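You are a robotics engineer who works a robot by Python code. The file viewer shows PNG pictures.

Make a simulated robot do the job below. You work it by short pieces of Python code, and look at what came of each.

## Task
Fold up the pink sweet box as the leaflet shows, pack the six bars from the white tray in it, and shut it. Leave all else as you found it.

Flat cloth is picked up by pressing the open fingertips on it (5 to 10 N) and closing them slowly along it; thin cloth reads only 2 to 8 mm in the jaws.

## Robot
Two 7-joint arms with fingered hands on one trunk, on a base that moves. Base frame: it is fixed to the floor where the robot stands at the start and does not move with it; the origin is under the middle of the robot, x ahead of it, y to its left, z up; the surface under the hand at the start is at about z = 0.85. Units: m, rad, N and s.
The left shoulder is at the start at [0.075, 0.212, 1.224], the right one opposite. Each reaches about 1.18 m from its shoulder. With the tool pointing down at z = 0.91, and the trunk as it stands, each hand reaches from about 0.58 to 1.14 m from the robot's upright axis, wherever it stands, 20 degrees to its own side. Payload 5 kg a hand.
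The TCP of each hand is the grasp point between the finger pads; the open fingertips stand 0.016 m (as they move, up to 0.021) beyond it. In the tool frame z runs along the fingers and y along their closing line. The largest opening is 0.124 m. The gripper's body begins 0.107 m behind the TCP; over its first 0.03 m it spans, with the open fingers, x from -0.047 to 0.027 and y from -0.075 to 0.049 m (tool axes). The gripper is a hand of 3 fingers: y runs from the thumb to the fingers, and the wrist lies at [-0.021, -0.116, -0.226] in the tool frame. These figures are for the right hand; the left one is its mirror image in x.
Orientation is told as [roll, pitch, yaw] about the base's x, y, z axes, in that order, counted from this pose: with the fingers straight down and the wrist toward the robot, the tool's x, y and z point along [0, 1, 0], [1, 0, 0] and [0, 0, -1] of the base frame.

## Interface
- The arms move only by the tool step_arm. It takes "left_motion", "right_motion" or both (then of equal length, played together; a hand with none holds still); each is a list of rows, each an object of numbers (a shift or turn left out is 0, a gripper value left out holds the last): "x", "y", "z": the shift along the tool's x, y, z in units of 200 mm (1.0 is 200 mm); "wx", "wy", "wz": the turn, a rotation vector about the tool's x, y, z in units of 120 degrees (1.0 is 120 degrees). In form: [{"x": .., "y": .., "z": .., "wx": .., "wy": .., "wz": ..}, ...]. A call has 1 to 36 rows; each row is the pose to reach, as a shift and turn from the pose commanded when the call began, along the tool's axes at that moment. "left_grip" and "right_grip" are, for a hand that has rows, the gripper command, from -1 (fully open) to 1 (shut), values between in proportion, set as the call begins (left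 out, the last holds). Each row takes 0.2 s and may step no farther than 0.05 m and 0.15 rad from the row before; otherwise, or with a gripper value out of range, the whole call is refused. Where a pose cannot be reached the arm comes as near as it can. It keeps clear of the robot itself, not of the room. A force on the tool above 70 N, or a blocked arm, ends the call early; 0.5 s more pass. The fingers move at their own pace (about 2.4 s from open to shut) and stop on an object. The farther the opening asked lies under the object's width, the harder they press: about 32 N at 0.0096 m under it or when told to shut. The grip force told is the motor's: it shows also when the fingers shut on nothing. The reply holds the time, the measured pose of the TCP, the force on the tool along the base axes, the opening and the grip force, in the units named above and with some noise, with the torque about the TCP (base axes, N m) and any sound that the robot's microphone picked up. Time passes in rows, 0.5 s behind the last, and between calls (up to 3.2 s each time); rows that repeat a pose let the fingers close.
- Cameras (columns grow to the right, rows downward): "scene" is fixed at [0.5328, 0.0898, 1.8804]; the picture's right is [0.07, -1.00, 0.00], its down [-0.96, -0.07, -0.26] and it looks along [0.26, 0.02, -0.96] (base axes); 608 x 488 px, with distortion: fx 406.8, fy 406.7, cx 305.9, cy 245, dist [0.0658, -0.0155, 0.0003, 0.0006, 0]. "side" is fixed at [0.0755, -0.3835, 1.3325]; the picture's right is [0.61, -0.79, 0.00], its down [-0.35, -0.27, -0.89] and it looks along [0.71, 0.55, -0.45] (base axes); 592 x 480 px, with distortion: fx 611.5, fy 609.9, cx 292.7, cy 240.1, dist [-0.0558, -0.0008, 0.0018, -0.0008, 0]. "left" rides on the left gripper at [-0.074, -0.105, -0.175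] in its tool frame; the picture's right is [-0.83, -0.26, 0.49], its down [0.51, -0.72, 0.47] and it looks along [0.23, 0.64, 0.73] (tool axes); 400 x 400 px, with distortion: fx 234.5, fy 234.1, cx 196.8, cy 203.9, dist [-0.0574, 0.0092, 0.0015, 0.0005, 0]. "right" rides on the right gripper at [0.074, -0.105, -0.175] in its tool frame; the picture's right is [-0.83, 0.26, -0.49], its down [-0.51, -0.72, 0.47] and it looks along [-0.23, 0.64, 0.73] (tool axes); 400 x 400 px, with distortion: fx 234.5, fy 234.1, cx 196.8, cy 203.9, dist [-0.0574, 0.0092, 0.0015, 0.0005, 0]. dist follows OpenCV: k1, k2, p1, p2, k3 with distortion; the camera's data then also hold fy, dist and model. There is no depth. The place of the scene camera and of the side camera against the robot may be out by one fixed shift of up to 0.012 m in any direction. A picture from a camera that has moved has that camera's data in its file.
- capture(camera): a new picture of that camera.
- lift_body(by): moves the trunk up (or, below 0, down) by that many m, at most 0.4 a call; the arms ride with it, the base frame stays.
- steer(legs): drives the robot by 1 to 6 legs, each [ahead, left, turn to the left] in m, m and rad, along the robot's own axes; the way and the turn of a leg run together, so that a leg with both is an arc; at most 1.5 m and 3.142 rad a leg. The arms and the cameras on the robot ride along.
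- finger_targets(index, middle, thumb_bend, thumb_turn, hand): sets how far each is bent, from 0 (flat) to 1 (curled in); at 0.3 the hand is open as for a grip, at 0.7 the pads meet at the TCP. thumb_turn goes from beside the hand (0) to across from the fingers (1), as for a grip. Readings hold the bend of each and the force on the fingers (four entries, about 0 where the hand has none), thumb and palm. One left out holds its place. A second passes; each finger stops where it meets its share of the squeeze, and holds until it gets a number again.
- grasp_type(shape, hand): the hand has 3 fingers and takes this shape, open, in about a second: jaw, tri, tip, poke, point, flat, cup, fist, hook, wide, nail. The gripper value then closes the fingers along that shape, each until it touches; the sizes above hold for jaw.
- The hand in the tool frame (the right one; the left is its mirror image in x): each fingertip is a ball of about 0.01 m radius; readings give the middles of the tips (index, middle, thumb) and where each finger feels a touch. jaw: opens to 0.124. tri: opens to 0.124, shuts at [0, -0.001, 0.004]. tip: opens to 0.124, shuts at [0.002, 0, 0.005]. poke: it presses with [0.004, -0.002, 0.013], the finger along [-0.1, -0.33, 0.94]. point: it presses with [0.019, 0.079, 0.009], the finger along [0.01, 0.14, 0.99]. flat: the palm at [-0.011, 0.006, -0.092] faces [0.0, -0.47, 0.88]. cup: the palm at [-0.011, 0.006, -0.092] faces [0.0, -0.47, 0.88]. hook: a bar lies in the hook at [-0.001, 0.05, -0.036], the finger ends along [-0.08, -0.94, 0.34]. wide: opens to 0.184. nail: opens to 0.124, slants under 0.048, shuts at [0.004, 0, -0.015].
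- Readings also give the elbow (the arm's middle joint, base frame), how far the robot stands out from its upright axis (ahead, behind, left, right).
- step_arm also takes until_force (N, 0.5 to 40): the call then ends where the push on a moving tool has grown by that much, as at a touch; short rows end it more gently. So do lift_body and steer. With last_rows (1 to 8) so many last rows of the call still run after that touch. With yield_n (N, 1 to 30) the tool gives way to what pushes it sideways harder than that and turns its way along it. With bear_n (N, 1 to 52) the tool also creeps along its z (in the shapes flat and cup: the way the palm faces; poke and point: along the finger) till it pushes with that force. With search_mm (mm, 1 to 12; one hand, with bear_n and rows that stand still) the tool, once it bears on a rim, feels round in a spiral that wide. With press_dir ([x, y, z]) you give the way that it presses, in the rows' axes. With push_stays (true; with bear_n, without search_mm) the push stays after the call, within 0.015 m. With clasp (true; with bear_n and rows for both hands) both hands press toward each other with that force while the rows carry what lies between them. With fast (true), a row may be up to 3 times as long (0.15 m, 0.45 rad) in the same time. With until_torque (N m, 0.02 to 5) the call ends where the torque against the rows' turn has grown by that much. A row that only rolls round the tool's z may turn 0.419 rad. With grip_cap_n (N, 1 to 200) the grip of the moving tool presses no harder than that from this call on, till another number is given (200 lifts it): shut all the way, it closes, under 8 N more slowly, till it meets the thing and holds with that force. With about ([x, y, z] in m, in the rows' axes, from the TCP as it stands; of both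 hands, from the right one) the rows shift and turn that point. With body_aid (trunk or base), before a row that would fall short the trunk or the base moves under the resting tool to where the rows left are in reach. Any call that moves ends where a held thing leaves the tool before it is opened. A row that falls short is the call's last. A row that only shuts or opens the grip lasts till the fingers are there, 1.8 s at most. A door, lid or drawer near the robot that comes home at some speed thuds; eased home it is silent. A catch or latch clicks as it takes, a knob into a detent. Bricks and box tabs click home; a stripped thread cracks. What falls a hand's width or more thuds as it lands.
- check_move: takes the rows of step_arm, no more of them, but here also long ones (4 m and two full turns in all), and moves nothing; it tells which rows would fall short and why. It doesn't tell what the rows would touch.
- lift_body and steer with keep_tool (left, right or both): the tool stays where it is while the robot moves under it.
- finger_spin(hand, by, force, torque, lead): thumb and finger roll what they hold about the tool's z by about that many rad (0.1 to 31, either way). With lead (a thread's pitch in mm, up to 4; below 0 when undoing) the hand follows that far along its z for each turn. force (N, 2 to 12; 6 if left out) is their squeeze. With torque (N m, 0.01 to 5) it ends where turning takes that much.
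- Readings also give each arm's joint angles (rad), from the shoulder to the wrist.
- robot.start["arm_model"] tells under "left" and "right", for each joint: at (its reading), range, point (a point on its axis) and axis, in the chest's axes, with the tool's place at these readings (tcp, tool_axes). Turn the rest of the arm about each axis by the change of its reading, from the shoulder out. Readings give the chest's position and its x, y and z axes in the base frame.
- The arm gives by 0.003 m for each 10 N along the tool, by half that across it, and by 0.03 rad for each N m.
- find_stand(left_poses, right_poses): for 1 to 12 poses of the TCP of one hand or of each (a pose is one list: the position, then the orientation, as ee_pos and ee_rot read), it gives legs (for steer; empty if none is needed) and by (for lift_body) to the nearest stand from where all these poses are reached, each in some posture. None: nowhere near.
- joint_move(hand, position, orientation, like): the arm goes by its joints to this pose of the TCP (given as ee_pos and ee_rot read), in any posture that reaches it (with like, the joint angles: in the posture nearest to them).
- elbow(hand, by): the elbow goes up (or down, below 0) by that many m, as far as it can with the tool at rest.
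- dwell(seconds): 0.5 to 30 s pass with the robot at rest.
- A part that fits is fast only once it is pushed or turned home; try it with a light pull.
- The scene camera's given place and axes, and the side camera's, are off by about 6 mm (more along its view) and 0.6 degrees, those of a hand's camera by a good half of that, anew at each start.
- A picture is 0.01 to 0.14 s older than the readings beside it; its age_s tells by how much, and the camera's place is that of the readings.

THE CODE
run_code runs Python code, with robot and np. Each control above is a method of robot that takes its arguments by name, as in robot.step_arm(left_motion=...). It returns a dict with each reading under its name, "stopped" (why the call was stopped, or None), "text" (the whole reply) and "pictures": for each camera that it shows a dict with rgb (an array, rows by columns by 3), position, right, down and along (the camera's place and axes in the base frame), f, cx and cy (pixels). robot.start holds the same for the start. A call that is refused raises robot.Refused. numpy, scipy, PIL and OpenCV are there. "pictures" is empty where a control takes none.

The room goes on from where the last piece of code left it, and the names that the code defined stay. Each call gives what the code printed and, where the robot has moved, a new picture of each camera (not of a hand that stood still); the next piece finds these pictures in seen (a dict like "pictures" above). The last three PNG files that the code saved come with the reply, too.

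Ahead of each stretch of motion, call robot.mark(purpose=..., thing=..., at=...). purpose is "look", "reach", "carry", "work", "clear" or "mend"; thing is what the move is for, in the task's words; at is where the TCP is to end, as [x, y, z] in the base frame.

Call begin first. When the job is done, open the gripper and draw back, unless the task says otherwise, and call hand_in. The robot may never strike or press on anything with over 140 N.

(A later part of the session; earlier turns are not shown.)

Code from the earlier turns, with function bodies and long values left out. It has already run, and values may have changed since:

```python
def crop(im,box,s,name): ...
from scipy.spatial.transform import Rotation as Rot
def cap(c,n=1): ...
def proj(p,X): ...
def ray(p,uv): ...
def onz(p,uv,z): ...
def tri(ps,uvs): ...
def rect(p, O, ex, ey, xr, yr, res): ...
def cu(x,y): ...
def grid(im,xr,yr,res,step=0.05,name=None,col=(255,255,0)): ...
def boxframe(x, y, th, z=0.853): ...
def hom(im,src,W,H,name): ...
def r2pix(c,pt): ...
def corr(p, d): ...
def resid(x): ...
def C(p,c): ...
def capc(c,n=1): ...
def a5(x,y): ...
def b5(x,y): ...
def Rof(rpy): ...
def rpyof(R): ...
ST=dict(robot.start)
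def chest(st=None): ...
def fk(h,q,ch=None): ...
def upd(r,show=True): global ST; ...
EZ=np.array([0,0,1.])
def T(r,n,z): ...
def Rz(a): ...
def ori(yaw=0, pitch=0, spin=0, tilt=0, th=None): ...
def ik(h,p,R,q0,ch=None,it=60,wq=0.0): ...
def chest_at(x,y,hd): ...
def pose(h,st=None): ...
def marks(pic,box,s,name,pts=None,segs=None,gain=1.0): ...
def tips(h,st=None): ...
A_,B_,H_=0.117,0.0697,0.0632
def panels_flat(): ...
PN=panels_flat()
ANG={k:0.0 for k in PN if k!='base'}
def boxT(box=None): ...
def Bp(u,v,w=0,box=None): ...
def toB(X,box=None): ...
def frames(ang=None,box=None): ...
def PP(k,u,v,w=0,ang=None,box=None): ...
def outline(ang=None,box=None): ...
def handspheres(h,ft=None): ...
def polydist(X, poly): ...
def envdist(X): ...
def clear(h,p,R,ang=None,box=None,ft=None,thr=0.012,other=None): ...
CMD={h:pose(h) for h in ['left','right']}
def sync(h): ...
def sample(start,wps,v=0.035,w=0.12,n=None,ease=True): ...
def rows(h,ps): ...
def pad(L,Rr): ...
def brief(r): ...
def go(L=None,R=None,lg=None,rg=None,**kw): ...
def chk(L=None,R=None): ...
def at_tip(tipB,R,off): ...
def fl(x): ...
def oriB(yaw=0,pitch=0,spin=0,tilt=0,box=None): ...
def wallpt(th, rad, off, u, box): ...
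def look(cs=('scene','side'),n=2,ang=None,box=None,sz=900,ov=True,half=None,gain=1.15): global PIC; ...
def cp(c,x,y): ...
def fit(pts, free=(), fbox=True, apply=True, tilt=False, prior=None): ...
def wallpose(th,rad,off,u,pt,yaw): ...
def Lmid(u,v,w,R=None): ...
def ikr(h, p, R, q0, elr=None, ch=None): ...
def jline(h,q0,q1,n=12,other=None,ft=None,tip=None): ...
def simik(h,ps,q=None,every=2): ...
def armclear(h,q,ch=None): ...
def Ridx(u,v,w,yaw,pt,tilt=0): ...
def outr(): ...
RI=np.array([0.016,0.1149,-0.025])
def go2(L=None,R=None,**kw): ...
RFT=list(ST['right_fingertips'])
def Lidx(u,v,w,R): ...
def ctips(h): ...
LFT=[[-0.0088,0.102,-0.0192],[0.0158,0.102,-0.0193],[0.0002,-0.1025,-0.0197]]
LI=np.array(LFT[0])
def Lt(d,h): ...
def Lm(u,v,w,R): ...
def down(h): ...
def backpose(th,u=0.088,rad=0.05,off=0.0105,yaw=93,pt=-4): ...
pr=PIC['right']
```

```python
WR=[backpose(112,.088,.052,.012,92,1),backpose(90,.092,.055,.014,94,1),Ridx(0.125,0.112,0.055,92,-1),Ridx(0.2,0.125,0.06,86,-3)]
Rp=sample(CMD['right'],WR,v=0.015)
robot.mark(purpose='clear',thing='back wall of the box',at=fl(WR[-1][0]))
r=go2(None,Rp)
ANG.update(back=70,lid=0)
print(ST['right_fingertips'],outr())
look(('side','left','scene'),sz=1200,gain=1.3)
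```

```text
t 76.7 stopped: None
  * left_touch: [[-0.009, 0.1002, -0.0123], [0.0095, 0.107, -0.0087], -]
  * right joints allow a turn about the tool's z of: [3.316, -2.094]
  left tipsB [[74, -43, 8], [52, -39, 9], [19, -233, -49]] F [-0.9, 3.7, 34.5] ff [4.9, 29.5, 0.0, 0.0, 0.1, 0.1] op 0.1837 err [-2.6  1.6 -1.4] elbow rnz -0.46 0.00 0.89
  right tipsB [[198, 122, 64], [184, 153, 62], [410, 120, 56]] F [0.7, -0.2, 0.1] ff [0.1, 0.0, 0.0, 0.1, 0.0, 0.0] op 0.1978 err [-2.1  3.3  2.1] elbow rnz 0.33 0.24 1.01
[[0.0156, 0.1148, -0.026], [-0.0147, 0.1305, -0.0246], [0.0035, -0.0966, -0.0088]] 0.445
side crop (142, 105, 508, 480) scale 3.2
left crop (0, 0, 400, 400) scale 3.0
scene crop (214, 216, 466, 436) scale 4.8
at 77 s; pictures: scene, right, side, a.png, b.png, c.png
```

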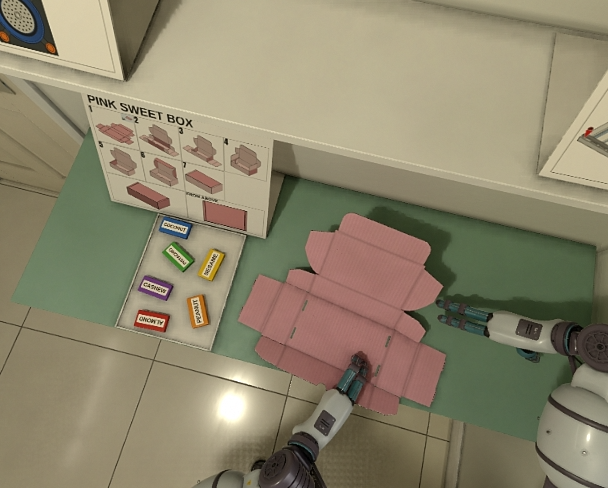

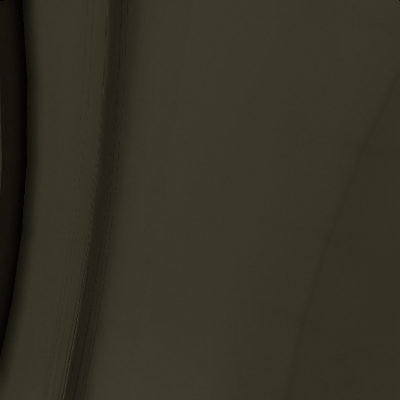

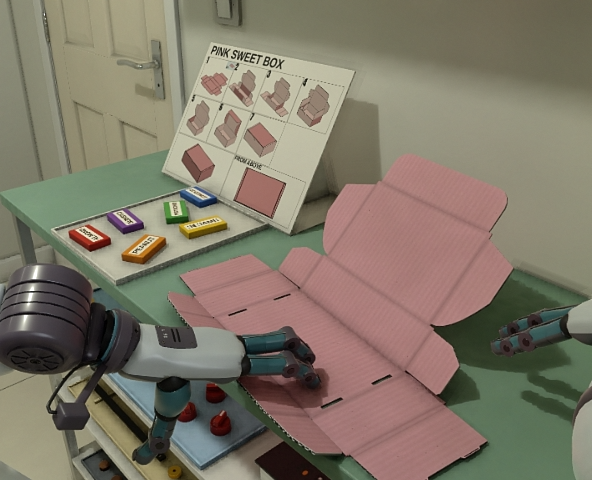

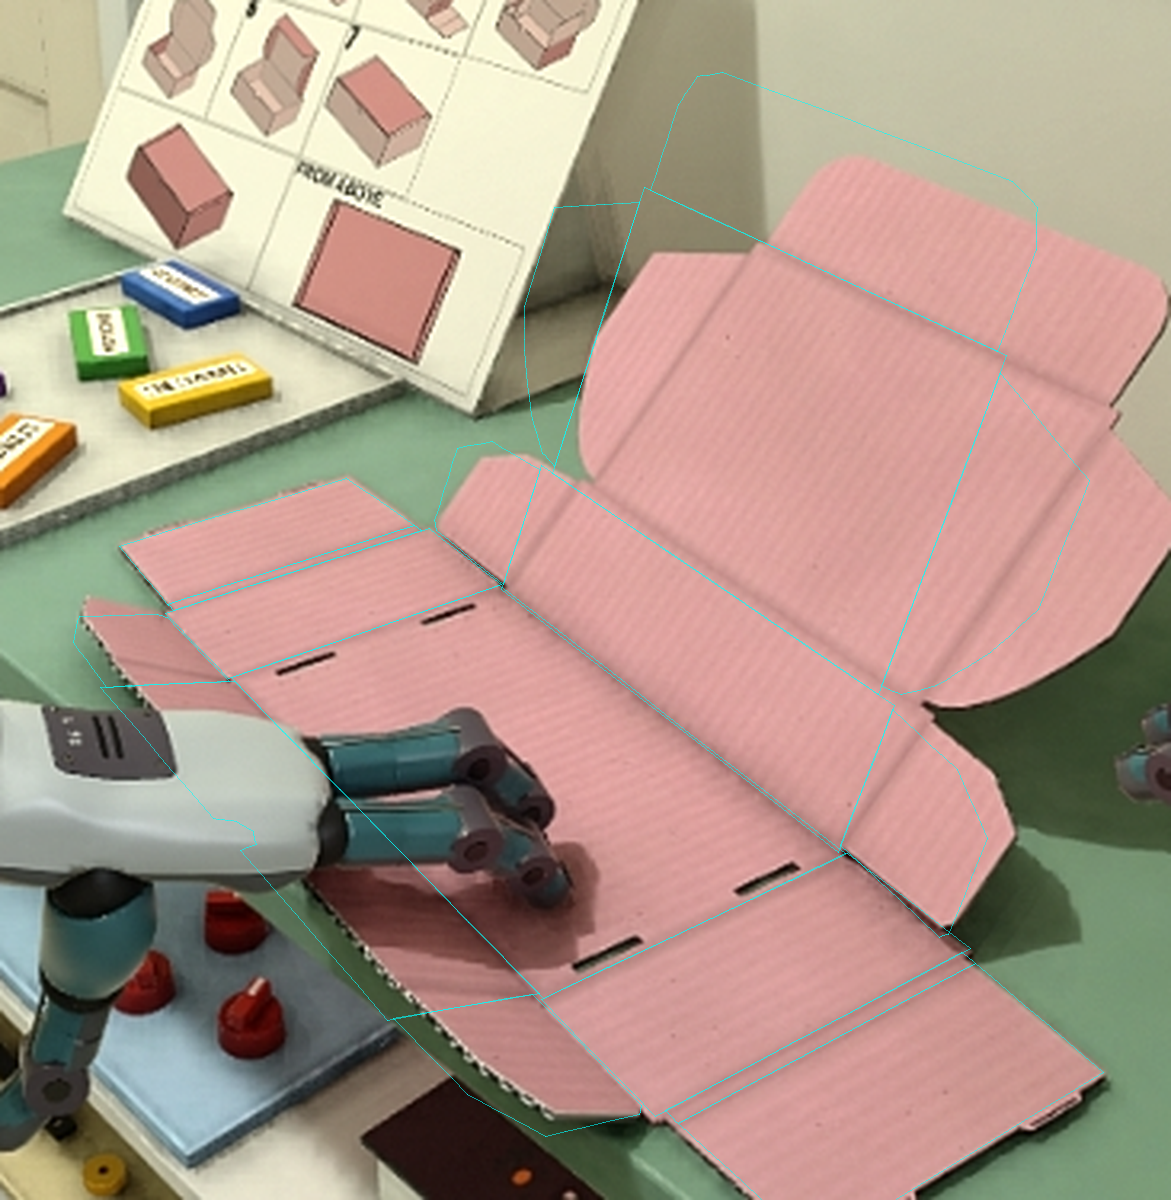

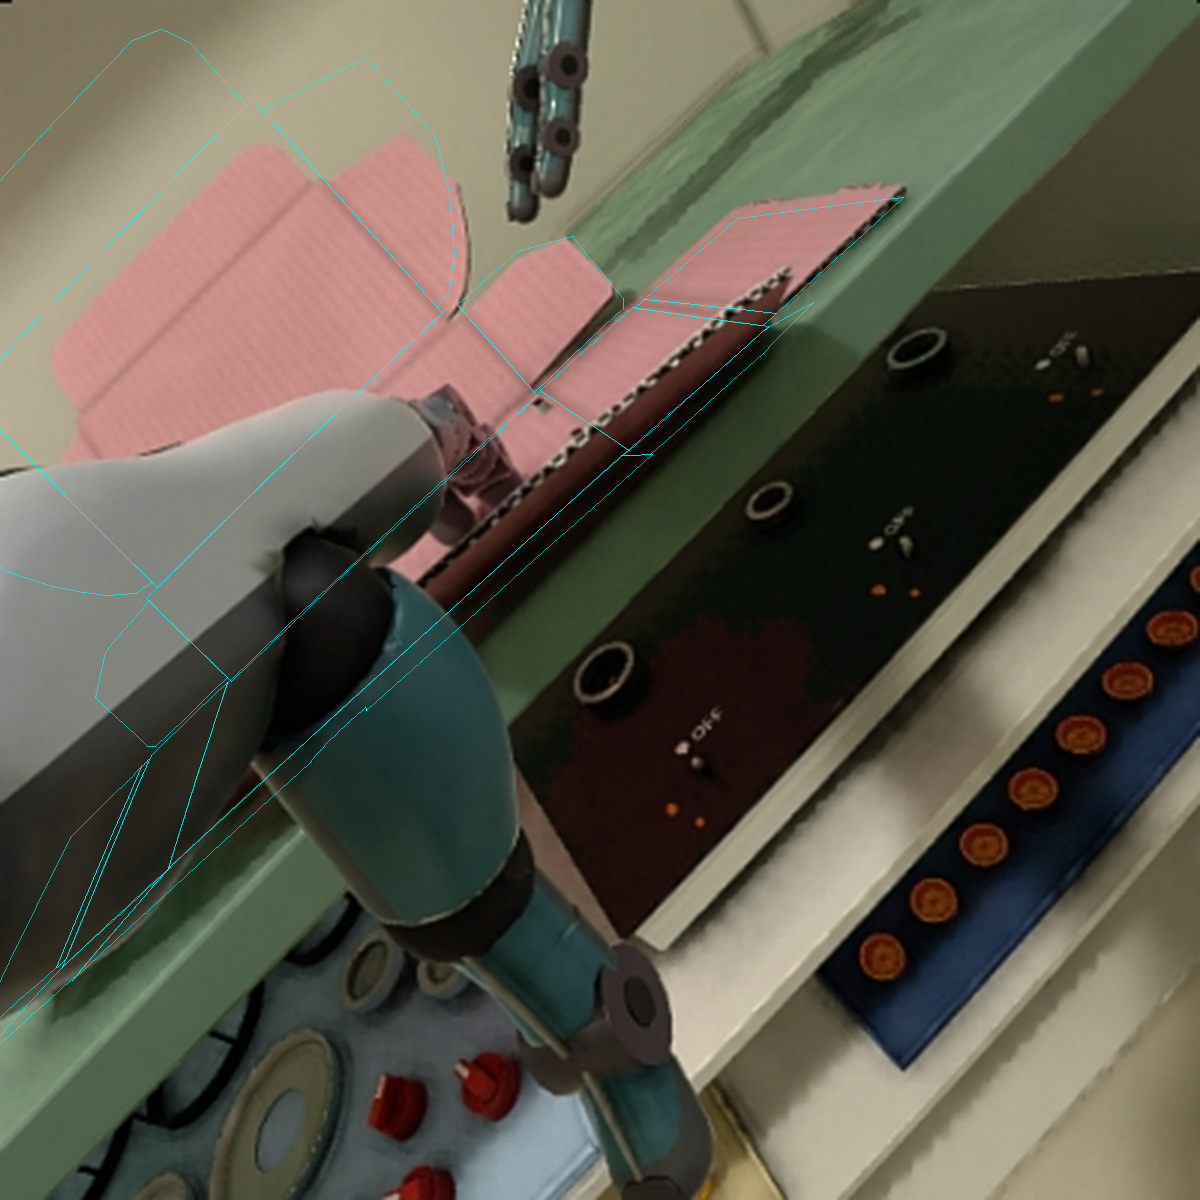

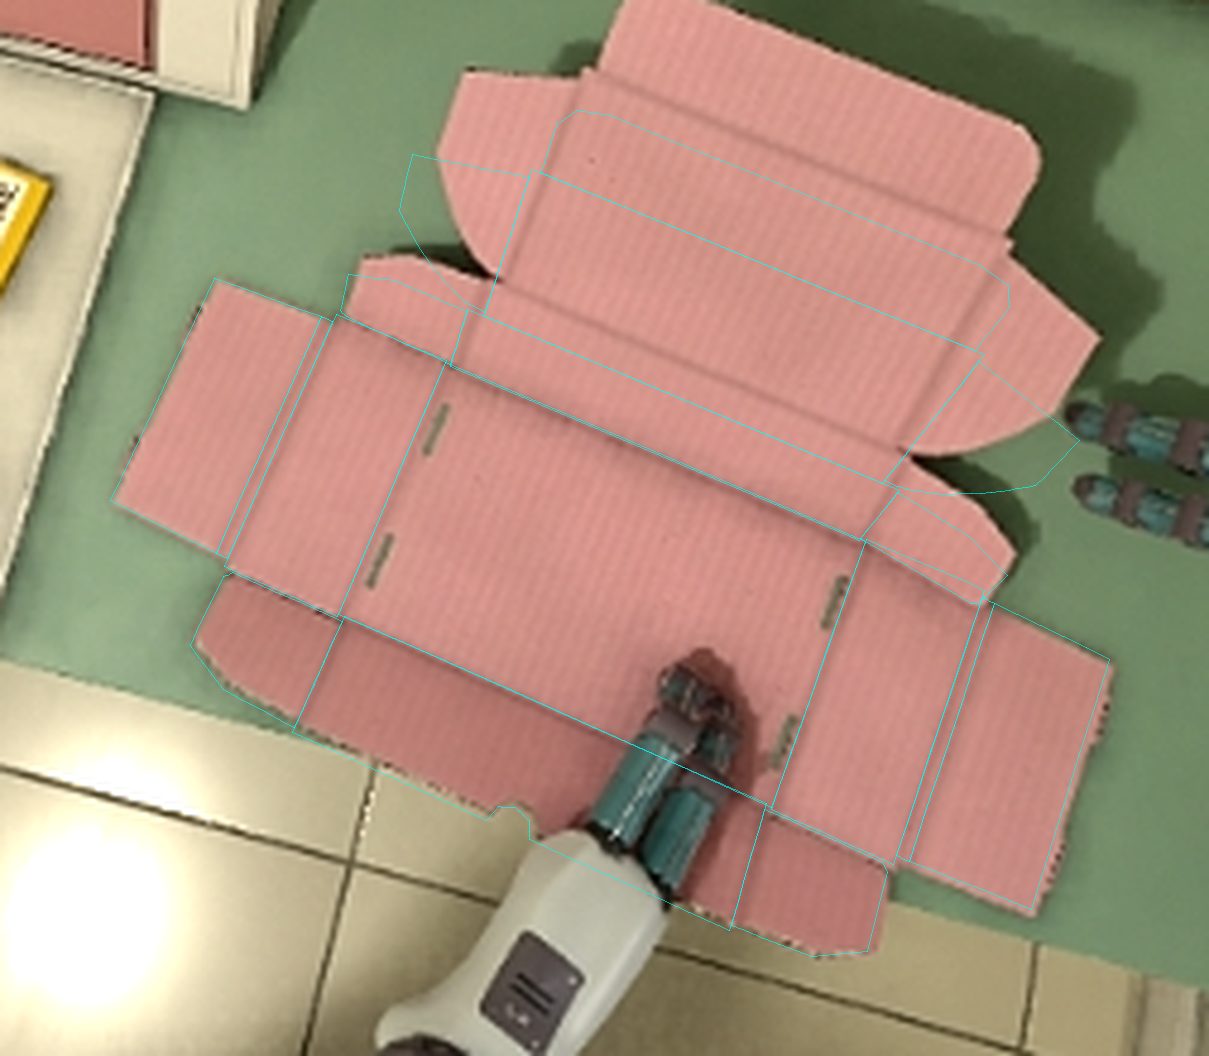

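```python
HZ=-0.001
def frames(ang=None,box=None):
    a={**ANG,**(ang or {})};Ob,Rb=boxT(box);Fr={'base':(Rb,Ob)}
    for k,(par,hg,poly) in PN.items():
        if par is None: continue
        Rp_,tp=Fr[par];p=np.r_[hg[0],HZ];Ri=Rot.from_rotvec(np.r_[hg[1],0]*np.radians(a[k])).as_matrix()
        Fr[k]=(Rp_@Ri,Rp_@(p-Ri@p)+tp)
    return Fr
keep={c:PIC[c]['crop'] for c in PIC}
PIC['side']['crop']=((151,122,509,480),3.4);PIC['scene']['crop']=((216,248,467,434),4.8)
ANG.update(back=115,front=28)
pts117=[('side','innerL',-.248,-.0633,97,525),('side','innerL',-.248,.0633,338,450),('side','base',.1098,-.0367,616,948),('side','base',.1098,.0367,785,868),('side','base',-.1098,.0367,445,594),('side','base',-.1098,-.0367,294,647),('side','lid',.1053,.2683,685,440),('side','dustR',.1596,.2425,813,580),('side','dustL',-.1596,.2425,292,243),('side','earBL',-.1784,.1147,390,445),('side','earFL',-.1784,-.1147,54,598),('side','earBR',.1784,.1147,937,900),('side','earFR',.1784,-.1147,558,1112),
('scene','innerL',-.248,.0633,211,126),('scene','innerL',-.248,-.0633,106,349),('scene','innerR',.248,-.0633,1023,762),('scene','dustR',.1596,.2425,966,577),('scene','dustL',-.1596,.2425,286,266),('scene','earFR',.1784,-.1147,868,797),('scene','earBL',-.1784,.1147,312,186)]
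for HZ in [-0.001,0.001,0.003]:
    print(HZ);fit(pts117,free=('back','lid','dustR','earBR','front','earBL'),apply=False)
HZ=-0.001
fit(pts117,free=('back','lid','dustR','earBR','front','earBL'),apply=False,tilt=True)
for c in keep: PIC[c]['crop']=keep[c]
ANG.update(back=48,earBR=15)
ptsn=[('side','innerL',-.248,-.0633,119,548),('side','innerL',-.248,.0633,349,477),('side','innerR',.248,.0633,1104,1074),('side','base',.1098,-.0367,607,953),('side','base',.1098,.0367,767,878),('side','base',-.1098,.0367,448,613),('side','base',-.1098,-.0367,305,663),('side','lid',.1053,.2683,1119,411),('side','dustL',-.1596,.2425,655,253),('side','earBL',-.1784,.1147,483,458),('side','earBR',.1784,.1147,1015,833),('side','earFR',.1784,-.1147,555,1112),('side','earFL',-.1784,-.1147,80,617),
('scene','innerL',-.248,.0633,216,278),('scene','innerL',-.248,-.0633,110,501),('scene','innerR',.248,-.0633,1035,914),('scene','innerR',.248,.0633,1111,660),('scene','dustR',.1596,.2425,1102,338),('scene','dustL',-.1596,.2425,465,72),('scene','earFR',.1784,-.1147,873,950),('scene','earBR',.1784,.1147,1017,553),('scene','earBL',-.1784,.1147,362,258),('scene','earFL',-.1784,-.1147,194,640)]
for HZ in [-0.001,0.001,0.003]:
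    print(HZ);fit(ptsn,free=('back','lid','dustR','earBR','front','earBL'),apply=False)
```

```text
-0.001
box r -0.0948 n 0.5855 yaw -9.3 [0.8523] {'back': 117.4, 'lid': -4.5, 'dustR': 5.6, 'earBR': 8.6, 'front': 27.8, 'earBL': -2.2} res [-0.5 -0.7 -0.2  0.1 -0.2  1.1 -0.5  1.2  0.  -0.1  0.1 -0.3  0.8  4.   0.6  6.4  0.1 -1.2 -0.8 -1.2  1.3 -5.2 -0.1 -0.1  0.   4.4 -1.4 -0.2 -1.1 -0.3 -0.3
 -1.3  0.3 -0.2 -0.1  0.3 -1.  -0.8 -0.4 -0.2]
0.001
box r -0.0946 n 0.5855 yaw -9.3 [0.8523] {'back': 119.9, 'lid': -7.1, 'dustR': 5.6, 'earBR': 9.6, 'front': 30.0, 'earBL': -1.7} res [-0.4 -0.7 -0.1  0.1 -0.2  1.1 -0.4  1.3  0.1 -0.1  0.2 -0.3  0.8  2.7  0.7  5.2 -0.  -2.2 -1.  -2.1  1.2 -6.3 -0.4 -0.5  0.   3.2 -1.3 -0.2 -1.  -0.4 -0.3
 -1.3  0.6 -0.  -0.1  0.3 -0.8 -0.6 -0.5 -0.1]
0.003
box r -0.0945 n 0.5856 yaw -9.3 [0.8523] {'back': 122.2, 'lid': -9.3, 'dustR': 5.5, 'earBR': 10.9, 'front': 32.2, 'earBL': -1.1} res [-0.4 -0.7 -0.   0.1 -0.1  1.2 -0.3  1.3  0.2 -0.1  0.3 -0.2  0.7  1.5  0.9  4.1 -0.2 -3.1 -1.2 -3.1  1.  -7.3 -0.6 -0.8 -0.   2.1 -1.2 -0.3 -0.9 -0.4 -0.2
 -1.3  0.9  0.2 -0.1  0.4 -0.6 -0.4 -0.5 -0.1]
box r -0.0933 n 0.5844 yaw -9.4 [np.float64(0.8546601931321399), np.float64(-0.002225117663452797), np.float64(-0.01849589440137191)] {'back': 123.0, 'lid': -13.0, 'dustR': 4.3, 'earBR': 6.8, 'front': 28.1, 'earBL': -6.5} res [-0.1  0.9  0.4  1.8 -0.2 -0.8 -0.  -0.5  0.4  0.4  0.3  0.1  0.3 -0.1  0.2  1.5 -0.3 -0.3 -0.3 -0.5  1.5 -4.6 -0.8 -0.9 -0.4  1.  -0.6  0.3 -0.4  0.   1.
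  0.   0.4 -0.4 -0.5  0.2 -0.2  0.3  0.1  0.1]
-0.001
box r -0.0936 n 0.5849 yaw -9.4 [0.8523] {'back': 48.7, 'lid': -1.9, 'dustR': 9.0, 'earBR': 11.6, 'front': 27.8, 'earBL': -1.6} res [ 0.2 -0.2 -0.4  0.7  0.2  0.6  0.4 -0.1  0.  -0.1  0.3  0.5  0.5  0.3 -0.7  0.7 -0.7  0.2 -0.2 -0.1 -0.2  0.1 -0.3  1.9  1.4 -4.9  0.1  0.3  0.5  0.1 -0.4
 -0.4  0.   0.5 -1.  -0.3 -0.5 -0.8  0.3 -0.2 -0.4 -0.4 -0.  -0.7 -0.3  0.1]
0.001
box r -0.0936 n 0.5847 yaw -9.3 [0.8523] {'back': 52.7, 'lid': -7.9, 'dustR': 11.2, 'earBR': 10.4, 'front': 29.8, 'earBL': -3.3} res [-0.  -0.2 -0.6  0.7  0.1  0.6  0.3 -0.  -0.  -0.   0.1  0.5  0.4  0.3 -0.1  0.3 -0.5 -0.3  0.  -1.1  0.1 -0.3 -0.5  1.   1.  -5.7  0.   0.4  0.5  0.3 -0.4
 -0.3  0.   0.5 -0.7 -0.2 -0.5 -1.   0.5  0.1 -0.1 -0.2  0.  -0.9 -0.4  0.3]
0.003
box r -0.0936 n 0.5847 yaw -9.3 [0.8523] {'back': 57.6, 'lid': -14.9, 'dustR': 12.2, 'earBR': 9.0, 'front': 30.8, 'earBL': -4.3} res [-0.1 -0.1 -0.6  0.7  0.2  0.6  0.4 -0.1 -0.  -0.1  0.1  0.5  0.4  0.3  0.2  0.4 -0.5 -0.6 -0.  -2.6  0.3 -1.  -0.9  0.5  0.5 -6.1  0.   0.4  0.5  0.3 -0.4
 -0.4  0.   0.4 -0.5 -0.1 -0.5 -1.1  0.5  0.4  0.3  0.1  0.1 -1.  -0.6  0.5]
at 77 s; pictures: none, as the robot has not moved
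```

```python
HZ=-0.001
fit(ptsn[:12]+ptsn[13:],free=('back','lid','dustR','earBR','front','earBL'));ANG['earBL']=0
sync('left');sync('right');p,R=CMD['left']
RL=oriB(-14,3,0,10)
WL=[(p+EZ*0.02,R),Lidx(0.0,-0.04,0.06,oriB(-10,6,0,6)),Lidx(-0.17,-0.015,0.05,RL),Lidx(-0.197,-0.005,0.014,RL)]
Lp=sample(CMD['left'],WL,v=0.035)
def lidpose(th,u=0.075,rad=0.14,off=0.0105,yaw=90,pt=10): return backpose(th,u,rad,off,yaw,pt)
w0=lidpose(36,0.085,0.135,0.012,86,12)
Rp=sample(CMD['right'],[Ridx(0.185,0.17,0.06,86,2),w0],n=len(Lp))
chk(Lp,Rp)
for a_,b_ in zip(Lp,Rp): print(clear('left',*a_,ft=LFT),clear('right',*b_,ft=RFT))
simik('left',Lp,every=20);q=simik('right',Rp,every=4)
spec=[(55,.08,.138,.011,88,14),(75,.075,.14,.0105,90,14),(95,.07,.14,.0105,90,12),(115,.07,.14,.0105,88,10),(135,.07,.14,.0105,85,8),(151,.07,.14,.0105,82,5)]
WR=[lidpose(*s_) for s_ in spec]
for w,s_ in zip(WR,spec):
    an={'back':s_[0],'earBR':0};print(s_[0],clear('right',*w,ang=an,ft=RFT),clear('left',*WL[-1],ang=an,ft=LFT,thr=0.02))
simik('right',sample(w0,WR,v=0.022),q=q,every=4)
```

```text
box r -0.0936 n 0.5849 yaw -9.4 [0.8523] {'back': 48.1, 'lid': -0.9, 'dustR': 8.1, 'earBR': 11.9, 'front': 30.2, 'earBL': -0.9} res [ 0.3 -0.3 -0.2  0.7 -0.   0.8  0.2 -0.1 -0.1  0.   0.4  0.5  0.6  0.2 -0.7  0.7 -0.6  0.2 -0.2 -0.2 -0.2  0.2  0.2  0.4  0.2  0.2  0.6  0.  -0.5 -0.2  0.
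  0.6 -0.8 -0.2 -0.4 -0.8  0.5 -0.4 -0.4 -0.4  0.  -0.6 -0.2 -0.5]
every row is in reach
left fingertips at the last pose, as now bent (base frame): [[0.654, 0.185, 0.836], [0.667, 0.204, 0.84], [0.488, 0.304, 0.853]]
right fingertips at the last pose, as now bent (base frame): [[0.743, -0.144, 0.92], [0.778, -0.141, 0.922], [0.677, -0.336, 0.86]]
{} {}
{} {}
{} {}
{} {}
{} {}
{} {}
{} {}
{} {'thumb-table': 10.8}
{} {'thumb-table': 7.2}
{} {'thumb-table': 4.0, 'index-dustR': 8.4}
{} {'thumb-table': 2.0, 'index-lid': 10.4, 'index-dustR': 2.8, 'palm-dustR': 5.6}
{'index-table': 6.3, 'middle-table': 10.7, 'index-sideL': 11.3, 'index-spineL': 7.0, 'index-innerL': 4.0, 'middle-innerL': 8.4} {'thumb-table': 1.1, 'index-lid': 4.4, 'index-dustR': -0.5, 'palm-dustR': -1.1}
0 [ 0.17  0.32 -0.74  2.18 -0.25 -1.1   0.46] 0.0 el -0.46 0.00 0.89 {}
11 [ 0.25  0.66 -0.38  2.14  0.35 -1.19  0.19] 0.0 el -0.62 0.04 0.97 {}
0 [ 0.75  0.51 -0.09  1.37  1.12 -1.71 -1.22] 0.0001 el 0.32 0.24 1.02 {'rwall': 0.035}
4 [ 0.85  0.46 -0.1   1.16  1.14 -1.65 -1.33] 0.0 el 0.30 0.28 1.03 {'rwall': 0.037}
8 [ 0.87  0.39 -0.09  1.1   1.17 -1.6  -1.34] 0.0 el 0.27 0.29 1.03 {}
11 [ 0.85  0.34 -0.09  1.14  1.17 -1.58 -1.31] 0.0001 el 0.25 0.29 1.02 {}
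55 {'index-lid': -9.9, 'middle-lid': 7.7, 'index-dustR': -4.9, 'middle-dustR': 3.2, 'palm-dustR': 1.2} {'index-table': 6.3, 'middle-table': 10.7, 'index-sideL': 11.3, 'index-spineL': 7.0, 'index-innerL': 4.0, 'middle-innerL': 8.4}
75 {'index-lid': -10.8, 'index-tuck': 11.7, 'index-dustR': -11.0, 'palm-dustR': 4.5} {'index-table': 6.3, 'middle-table': 10.7, 'index-sideL': 11.3, 'index-spineL': 7.0, 'index-innerL': 4.0, 'middle-innerL': 8.4}
95 {'index-lid': -1.7, 'index-dustR': 2.5} {'index-table': 6.3, 'middle-table': 10.7, 'index-sideL': 11.3, 'index-spineL': 7.0, 'index-innerL': 4.0, 'middle-innerL': 8.4}
115 {'index-lid': -1.7} {'index-table': 6.3, 'middle-table': 10.7, 'index-sideL': 11.3, 'index-spineL': 7.0, 'index-innerL': 4.0, 'middle-innerL': 8.4}
135 {'index-lid': -1.7} {'index-table': 6.3, 'middle-table': 10.7, 'index-sideL': 11.3, 'index-spineL': 7.0, 'index-innerL': 4.0, 'middle-innerL': 8.4}
151 {'index-lid': -1.7} {'index-table': 6.3, 'middle-table': 10.7, 'index-sideL': 11.3, 'index-spineL': 7.0, 'index-innerL': 4.0, 'middle-innerL': 8.4}
0 [ 0.84  0.35 -0.08  1.17  1.19 -1.59 -1.3 ] 0.0002 el 0.25 0.29 1.01 {}
4 [ 0.75  0.37 -0.05  1.43  1.25 -1.69 -1.18] 0.0 el 0.26 0.25 0.99 {}
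8 [ 0.58  0.39 -0.03  1.72  1.22 -1.71 -1.02] 0.0 el 0.27 0.19 0.96 {}
12 [ 0.39  0.4  -0.01  1.93  1.13 -1.67 -0.92] 0.0 el 0.27 0.11 0.93 {}
14 [ 0.34  0.4  -0.01  1.97  1.09 -1.65 -0.89] 0.0001 el 0.27 0.09 0.93 {}
at 77 s; pictures: scene, side
```

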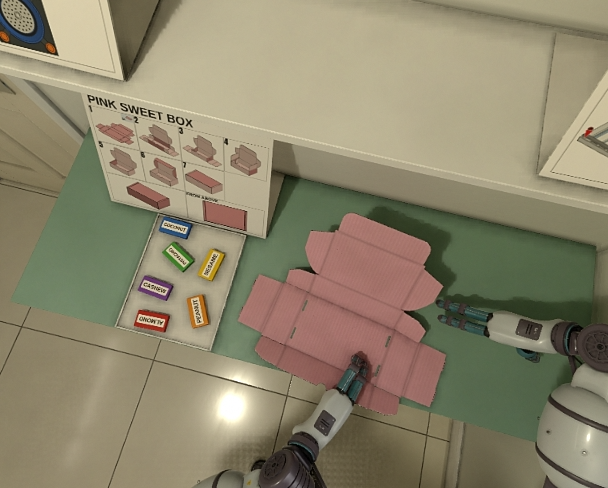

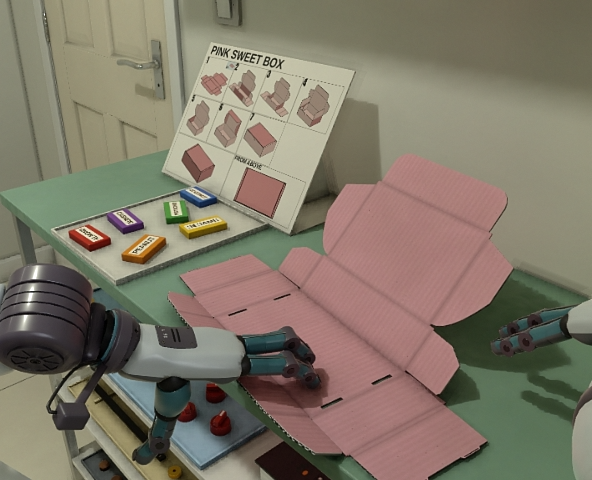

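```python
import inspect
look(['scene','side','left'])
```

```text
scene crop (214, 189, 466, 435) scale 3.6
side crop (145, 131, 533, 480) scale 2.3
left crop (0, 0, 400, 400) scale 2.2
at 77 s; pictures: a.png, b.png, c.png
```

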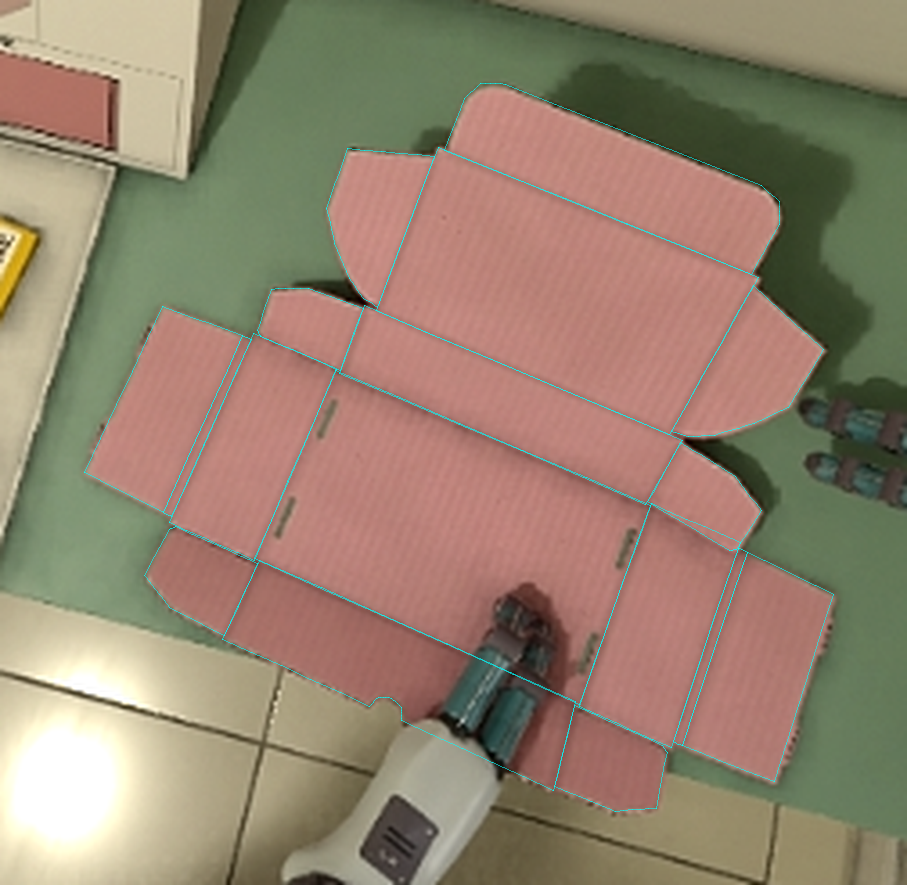

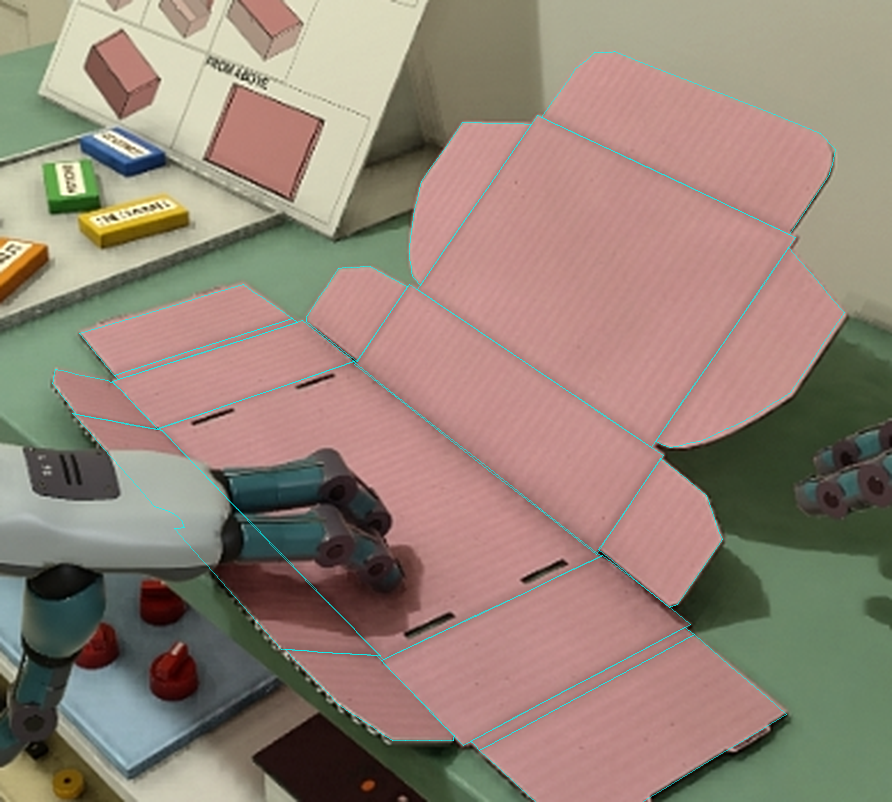

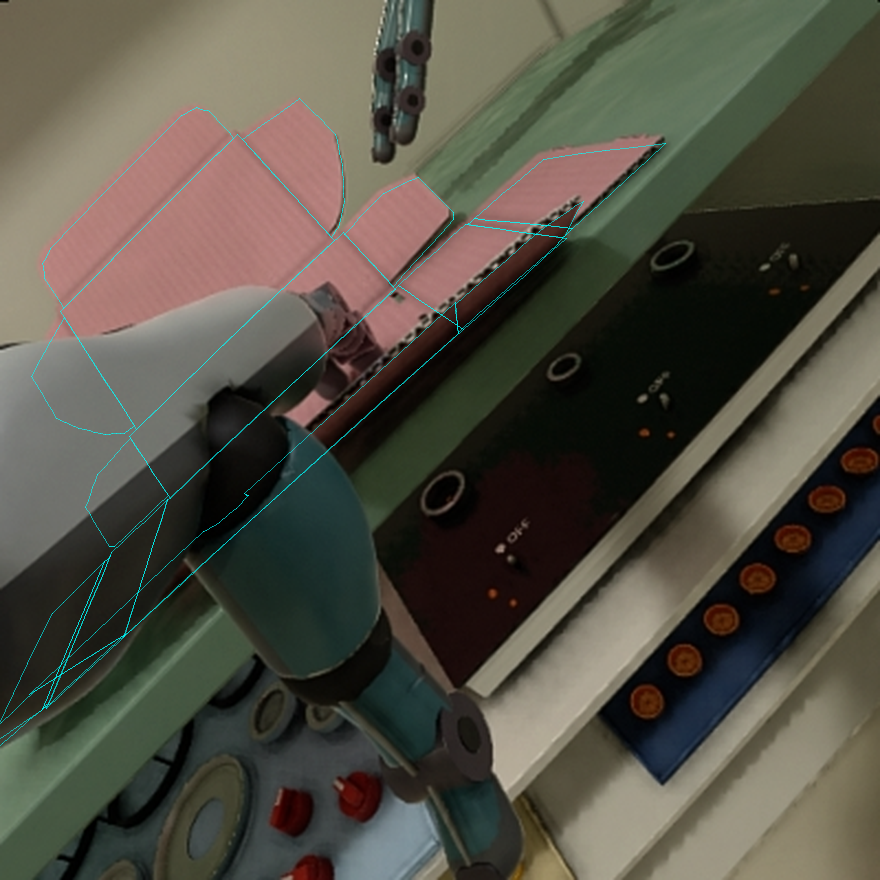

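```python
print(robot.check_move(left_motion=[{'x':0.0}])['text'])
def ctip_row(h,row):
    r=robot.check_move(**{h+'_motion':[row]})
    return np.array([v for k,v in r.items() if k.startswith(h+' fingertips')][0]),r
def cmdpose(h):
    t0,_=ctip_row(h,{'x':0.0});cols=[]
    for a in 'xyz':
        tp,_=ctip_row(h,{a:1.0});tm,_=ctip_row(h,{a:-1.0});cols.append((tp-tm).mean(0)/0.4)
    U,S,Vt=np.linalg.svd(np.array(cols).T);R=U@Vt
    off=np.array(ST[h+'_fingertips'])
    return (t0-off@R.T).mean(0),R,S,t0-off@R.T
p,R,S,allp=cmdpose('left');print(p,S,allp)
print('meas',pose('left')[0],'CMD',CMD['left'][0],'rot diff',Rot.from_matrix(R@pose('left')[1].T).as_rotvec(),Rot.from_matrix(R@CMD['left'][1].T).as_rotvec())
print(len(Lp),len(Rp),len(WL),len(WR))
for a in WL: print(np.round(toB(a[0]+a[1]@LI),3),np.round(rpyof(a[1]),2))
print(w0 if not isinstance(w0,list) else [np.round(toB(a[0]+a[1]@RI),3) for a in w0])
for a in WR: print(np.round(toB(a[0]+a[1]@RI),3),np.round(rpyof(a[1]),2))
```

```text
every row is in reach
left fingertips at the last pose, as now bent (base frame): [[0.53, -0.059, 0.827], [0.542, -0.039, 0.829], [0.364, 0.057, 0.795]]
[0.4529 0.0015 0.7922] [1.0007 1.0003 0.9992] [[0.4528 0.0014 0.7919]
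 [0.4529 0.0017 0.7924]
 [0.453  0.0014 0.7922]]
meas [0.4554 0.0004 0.8133] CMD [0.4554 0.0004 0.8133] rot diff [ 0.0634  0.1055 -0.0049] [ 0.0634  0.1055 -0.0049]
12 12 4 6
[ 0.074 -0.043  0.028] [ 0.07 -0.29 -0.56]
[ 0.   -0.04  0.06] [ 0.11 -0.1  -0.51]
[-0.17  -0.015  0.05 ] [ 0.17 -0.05 -0.58]
[-0.197 -0.005  0.014] [ 0.17 -0.05 -0.58]
(array([ 0.7148, -0.2462,  0.8726]), array([[-0.9229,  0.3766,  0.0801],
       [ 0.385 ,  0.9027,  0.1919],
       [ 0.    ,  0.2079, -0.9781]]))
[0.08  0.158 0.106] [ 0.   -0.24  1.21]
[0.075 0.116 0.132] [ 0.   -0.24  1.25]
[0.07  0.068 0.139] [ 0.   -0.21  1.25]
[0.07 0.02 0.13] [ 0.   -0.17  1.21]
[ 0.07  -0.022  0.105] [ 0.   -0.14  1.16]
[ 0.07  -0.048  0.076] [ 0.   -0.09  1.11]
at 77 s; pictures: scene, side
```

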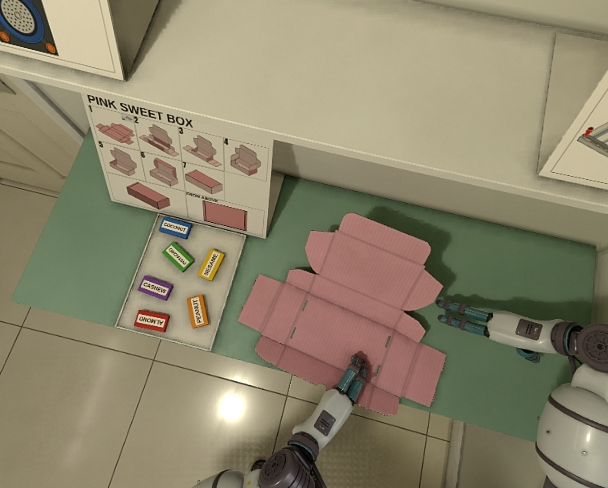

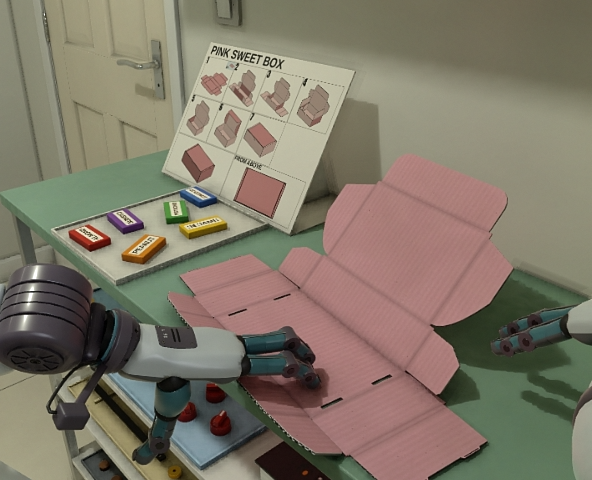

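```python
CMD['left']=(p,R)
print('w0',np.round(toB(w0[0]+w0[1]@RI),3),clear('right',*w0,ft=RFT,thr=0.02))
for th,a in zip([60,78,95,113,133,151],WR):
    print(th,clear('right',a[0],a[1],ang={'back':th},ft=RFT,thr=0.01))
for a in WL: print(clear('left',a[0],a[1],ft=LFT,thr=0.02))
for th in (100,130,150,165): print(th,clear('left',*WL[-1][:2],ang={'back':th},ft=LFT,thr=0.02))
```

```text
w0 [0.085 0.186 0.069] {'thumb-table': 1.1, 'index-lid': 4.4, 'index-dustR': -0.5, 'middle-dustR': 19.5, 'palm-dustR': -1.1}
60 {'index-lid': -5.1, 'index-dustR': -7.6, 'palm-dustR': -1.8}
78 {'index-lid': -1.9, 'index-dustR': -1.9, 'palm-dustR': 9.6}
95 {'index-lid': -1.7, 'index-dustR': 2.5}
113 {'index-lid': -6.6, 'index-dustR': 8.5}
133 {'index-lid': -6.6}
151 {'index-lid': -1.7}
{'index-base': 17.9, 'middle-base': 19.7}
{}
{}
{'index-table': 6.3, 'middle-table': 10.7, 'index-sideL': 11.3, 'index-spineL': 7.0, 'index-innerL': 4.0, 'middle-innerL': 8.4}
100 {'index-table': 6.3, 'middle-table': 10.7, 'index-sideL': 11.3, 'index-spineL': 7.0, 'index-innerL': 4.0, 'middle-innerL': 8.4}
130 {'index-table': 6.3, 'middle-table': 10.7, 'index-sideL': 11.3, 'index-spineL': 7.0, 'index-innerL': 4.0, 'middle-innerL': 8.4}
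150 {'index-table': 6.3, 'middle-table': 10.7, 'index-sideL': 11.3, 'index-spineL': 7.0, 'index-innerL': 4.0, 'middle-innerL': 8.4}
165 {'index-table': 6.3, 'middle-table': 10.7, 'index-sideL': 11.3, 'index-spineL': 7.0, 'index-innerL': 4.0, 'middle-innerL': 8.4}
at 77 s; pictures: none, as the robot has not moved
```

```python
def lidp(th,u,rad,yaw,pt,tilt,off=0.0105):
    a=np.radians(th);return Ridx(u,B_+rad*np.cos(a)+off*np.sin(a),-0.001+rad*np.sin(a)-off*np.cos(a),yaw,pt,tilt)
w0=lidp(48,0.085,0.145,92,8,18,off=0.022)
print(np.round(toB(w0[0]+w0[1]@RI),3),clear('right',*w0,ft=RFT,thr=0.02))
spec=[(62,0.083,0.145,92,10,16),(80,0.08,0.145,91,12,10),(98,0.075,0.145,90,12,3),(116,0.072,0.145,89,10,-3),(134,0.07,0.145,87,8,-6),(152,0.07,0.145,84,5,-6)]
WR=[lidp(*s) for s in spec]
for s,a in zip(spec,WR): print(s[0],np.round(toB(a[0]+a[1]@RI),3),clear('right',a[0],a[1],ang={'back':s[0]},ft=RFT,thr=0.012))
Lp=sample(CMD['left'],[(CMD['left'][0]+[0,0,0.045],WL[0][1])]+WL[1:3],v=0.04)
mid=Ridx(0.17,0.17,0.062,90,4,10)
Rp=sample(CMD['right'],[mid,w0],v=0.03,n=len(Lp))
for a in Rp: print(np.round(toB(a[0]+a[1]@RI),3),clear('right',*a,ft=RFT,thr=0.008))
q=simik('right',Rp,every=4);q=simik('right',sample(w0,WR,v=0.025),q=q,every=3)
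simik('left',Lp,every=4)
chk(Lp,Rp)
```

```text
[0.085 0.183 0.092] {'index-lid': -2.8, 'index-tuck': 8.6, 'index-dustR': -4.6, 'palm-dustR': 17.9}
62 [0.083 0.147 0.122] {'index-lid': -7.5, 'index-tuck': 6.5, 'index-dustR': -8.2}
80 [0.08  0.105 0.14 ] {'index-lid': -1.8, 'index-tuck': 9.1, 'index-dustR': -1.3}
98 [0.075 0.06  0.144] {'index-lid': -1.8, 'index-dustR': 5.1}
116 [0.072 0.016 0.134] {'index-lid': -1.8}
134 [ 0.07  -0.023  0.111] {'index-lid': -1.8}
152 [ 0.07  -0.053  0.076] {'index-lid': -1.8}
[0.193 0.132 0.061] {}
[0.186 0.148 0.059] {}
[0.177 0.161 0.059] {}
[0.169 0.171 0.062] {}
[0.158 0.178 0.065] {}
[0.144 0.183 0.068] {}
[0.127 0.186 0.074] {}
[0.108 0.186 0.081] {'index-dustR': 6.8}
[0.092 0.185 0.088] {'index-lid': 3.4, 'index-dustR': -0.4}
[0.085 0.183 0.092] {'index-lid': -2.8, 'index-dustR': -4.6}
0 [ 0.76  0.51 -0.1   1.34  1.13 -1.72 -1.23] 0.0 el 0.32 0.24 1.02 {'rwall': 0.036}
4 [ 1.    0.41 -0.17  0.9   1.17 -1.78 -1.34] 0.0 el 0.27 0.33 1.07 {}
8 [ 1.08  0.33 -0.19  0.79  1.18 -1.81 -1.27] 0.0 el 0.24 0.36 1.09 {}
9 [ 1.08  0.32 -0.19  0.8   1.18 -1.82 -1.26] 0.0001 el 0.23 0.36 1.09 {}
0 [ 1.04  0.33 -0.17  0.88  1.2  -1.83 -1.22] 0.0 el 0.24 0.35 1.08 {}
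3 [ 0.8   0.36 -0.06  1.35  1.26 -1.82 -1.07] 0.0 el 0.25 0.27 1.01 {}
6 [ 0.57  0.38 -0.01  1.75  1.21 -1.73 -1.04] 0.0 el 0.27 0.18 0.95 {}
9 [ 0.38  0.39  0.01  1.97  1.1  -1.64 -1.  ] 0.0 el 0.27 0.10 0.93 {}
11 [ 0.32  0.38  0.    2.02  1.05 -1.62 -0.98] 0.0001 el 0.27 0.08 0.92 {}
0 [ 0.19  0.31 -0.74  2.15 -0.2  -1.15  0.45] 0.0 el -0.46 0.01 0.89 {}
4 [ 0.27  0.4  -0.6   2.3   0.02 -1.44  0.35] 0.0 el -0.50 0.05 0.91 {}
8 [ 0.28  0.62 -0.41  2.24  0.3  -1.31  0.24] 0.0 el -0.60 0.05 0.96 {}
9 [ 0.28  0.64 -0.4   2.23  0.33 -1.3   0.23] 0.0 el -0.61 0.05 0.97 {}
every row is in reach
left fingertips at the last pose, as now bent (base frame): [[0.633, 0.166, 0.902], [0.645, 0.185, 0.906], [0.466, 0.284, 0.894]]
right fingertips at the last pose, as now bent (base frame): [[0.741, -0.143, 0.944], [0.774, -0.136, 0.934], [0.68, -0.341, 0.896]]
at 77 s; pictures: scene, side
```

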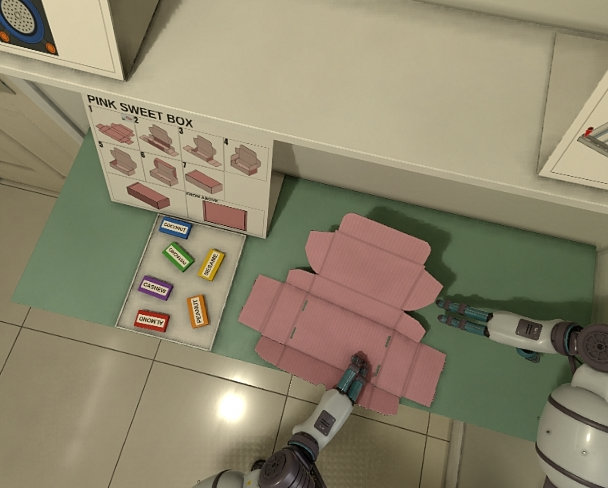

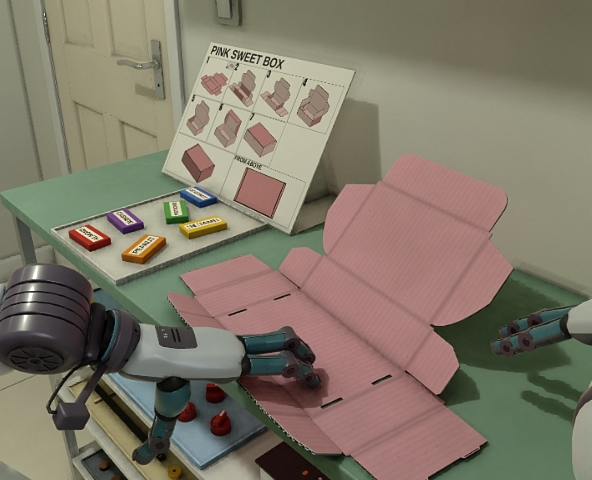

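```python
w0=lidp(48,0.085,0.142,92,8,18,off=0.033)
print(clear('right',*w0,ft=RFT,thr=0.02))
mid=Ridx(0.17,0.17,0.062,90,4,10)
hov=Lidx(-0.197,-0.005,0.026,RL)
Lp=sample(CMD['left'],[(CMD['left'][0]+[0,0,0.05],WL[0][1]),WL[1],Lidx(-0.165,-0.015,0.052,RL),hov],v=0.04)
Rp=sample(CMD['right'],[mid,w0],v=0.03,n=len(Lp))
robot.mark(purpose='reach',thing='left side flap and lid of the pink box',at=fl(hov[0]))
r=go2(Lp,Rp)
```

```text
{'index-lid': 6.7, 'index-tuck': 16.1, 'index-dustR': 6.3}
t 80.1 stopped: None
  * left joints allow a turn about the tool's z of: [4.014, -2.618]
  * right joints allow a turn about the tool's z of: [2.618, -0.349]
  left tipsB [[-195, -7, 25], [-218, -1, 28], [-256, -202, 17]] F [0.6, -0.2, 0.3] ff [0.0, 0.0, 0.0, 0.0, 0.1, 0.0] op 0.1839 err [-1.7 -1.  -1. ] elbow rnz -0.62 0.05 0.98
  right tipsB [[87, 193, 81], [70, 222, 73], [294, 198, 34]] F [-0.2, -0.9, -0.1] ff [0.0, 0.0, 0.1, 0.0, 0.0, 0.0] op 0.1978 err [ 2.7 -2.8 -1.4] elbow rnz 0.23 0.37 1.10
at 80 s; pictures: scene, right, left, side
```

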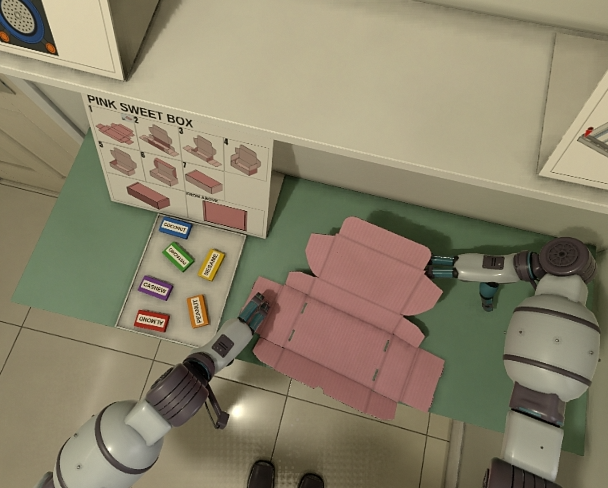

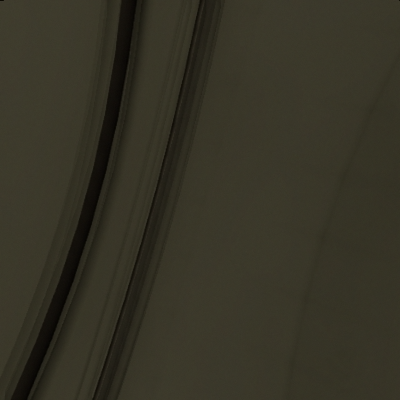

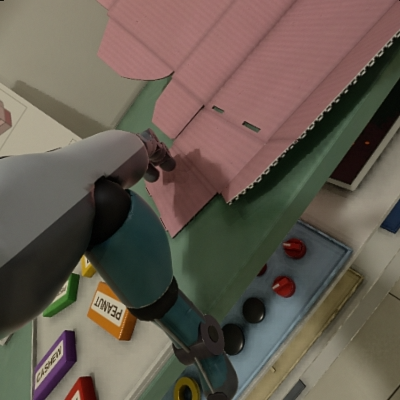

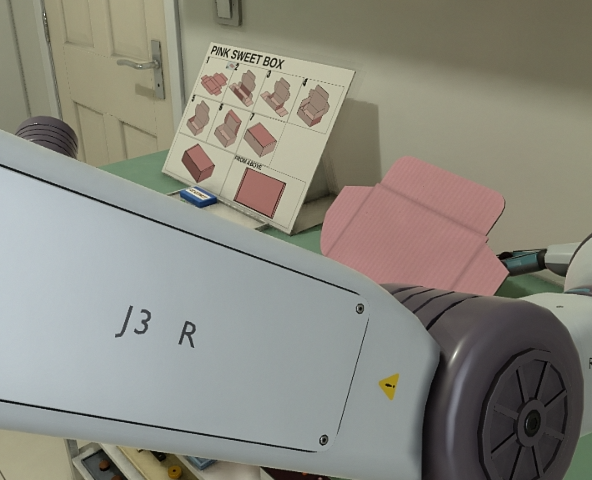

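```python
look(['scene'])
```

```text
scene crop (214, 189, 466, 435) scale 3.6
at 80 s; pictures: a.png
```

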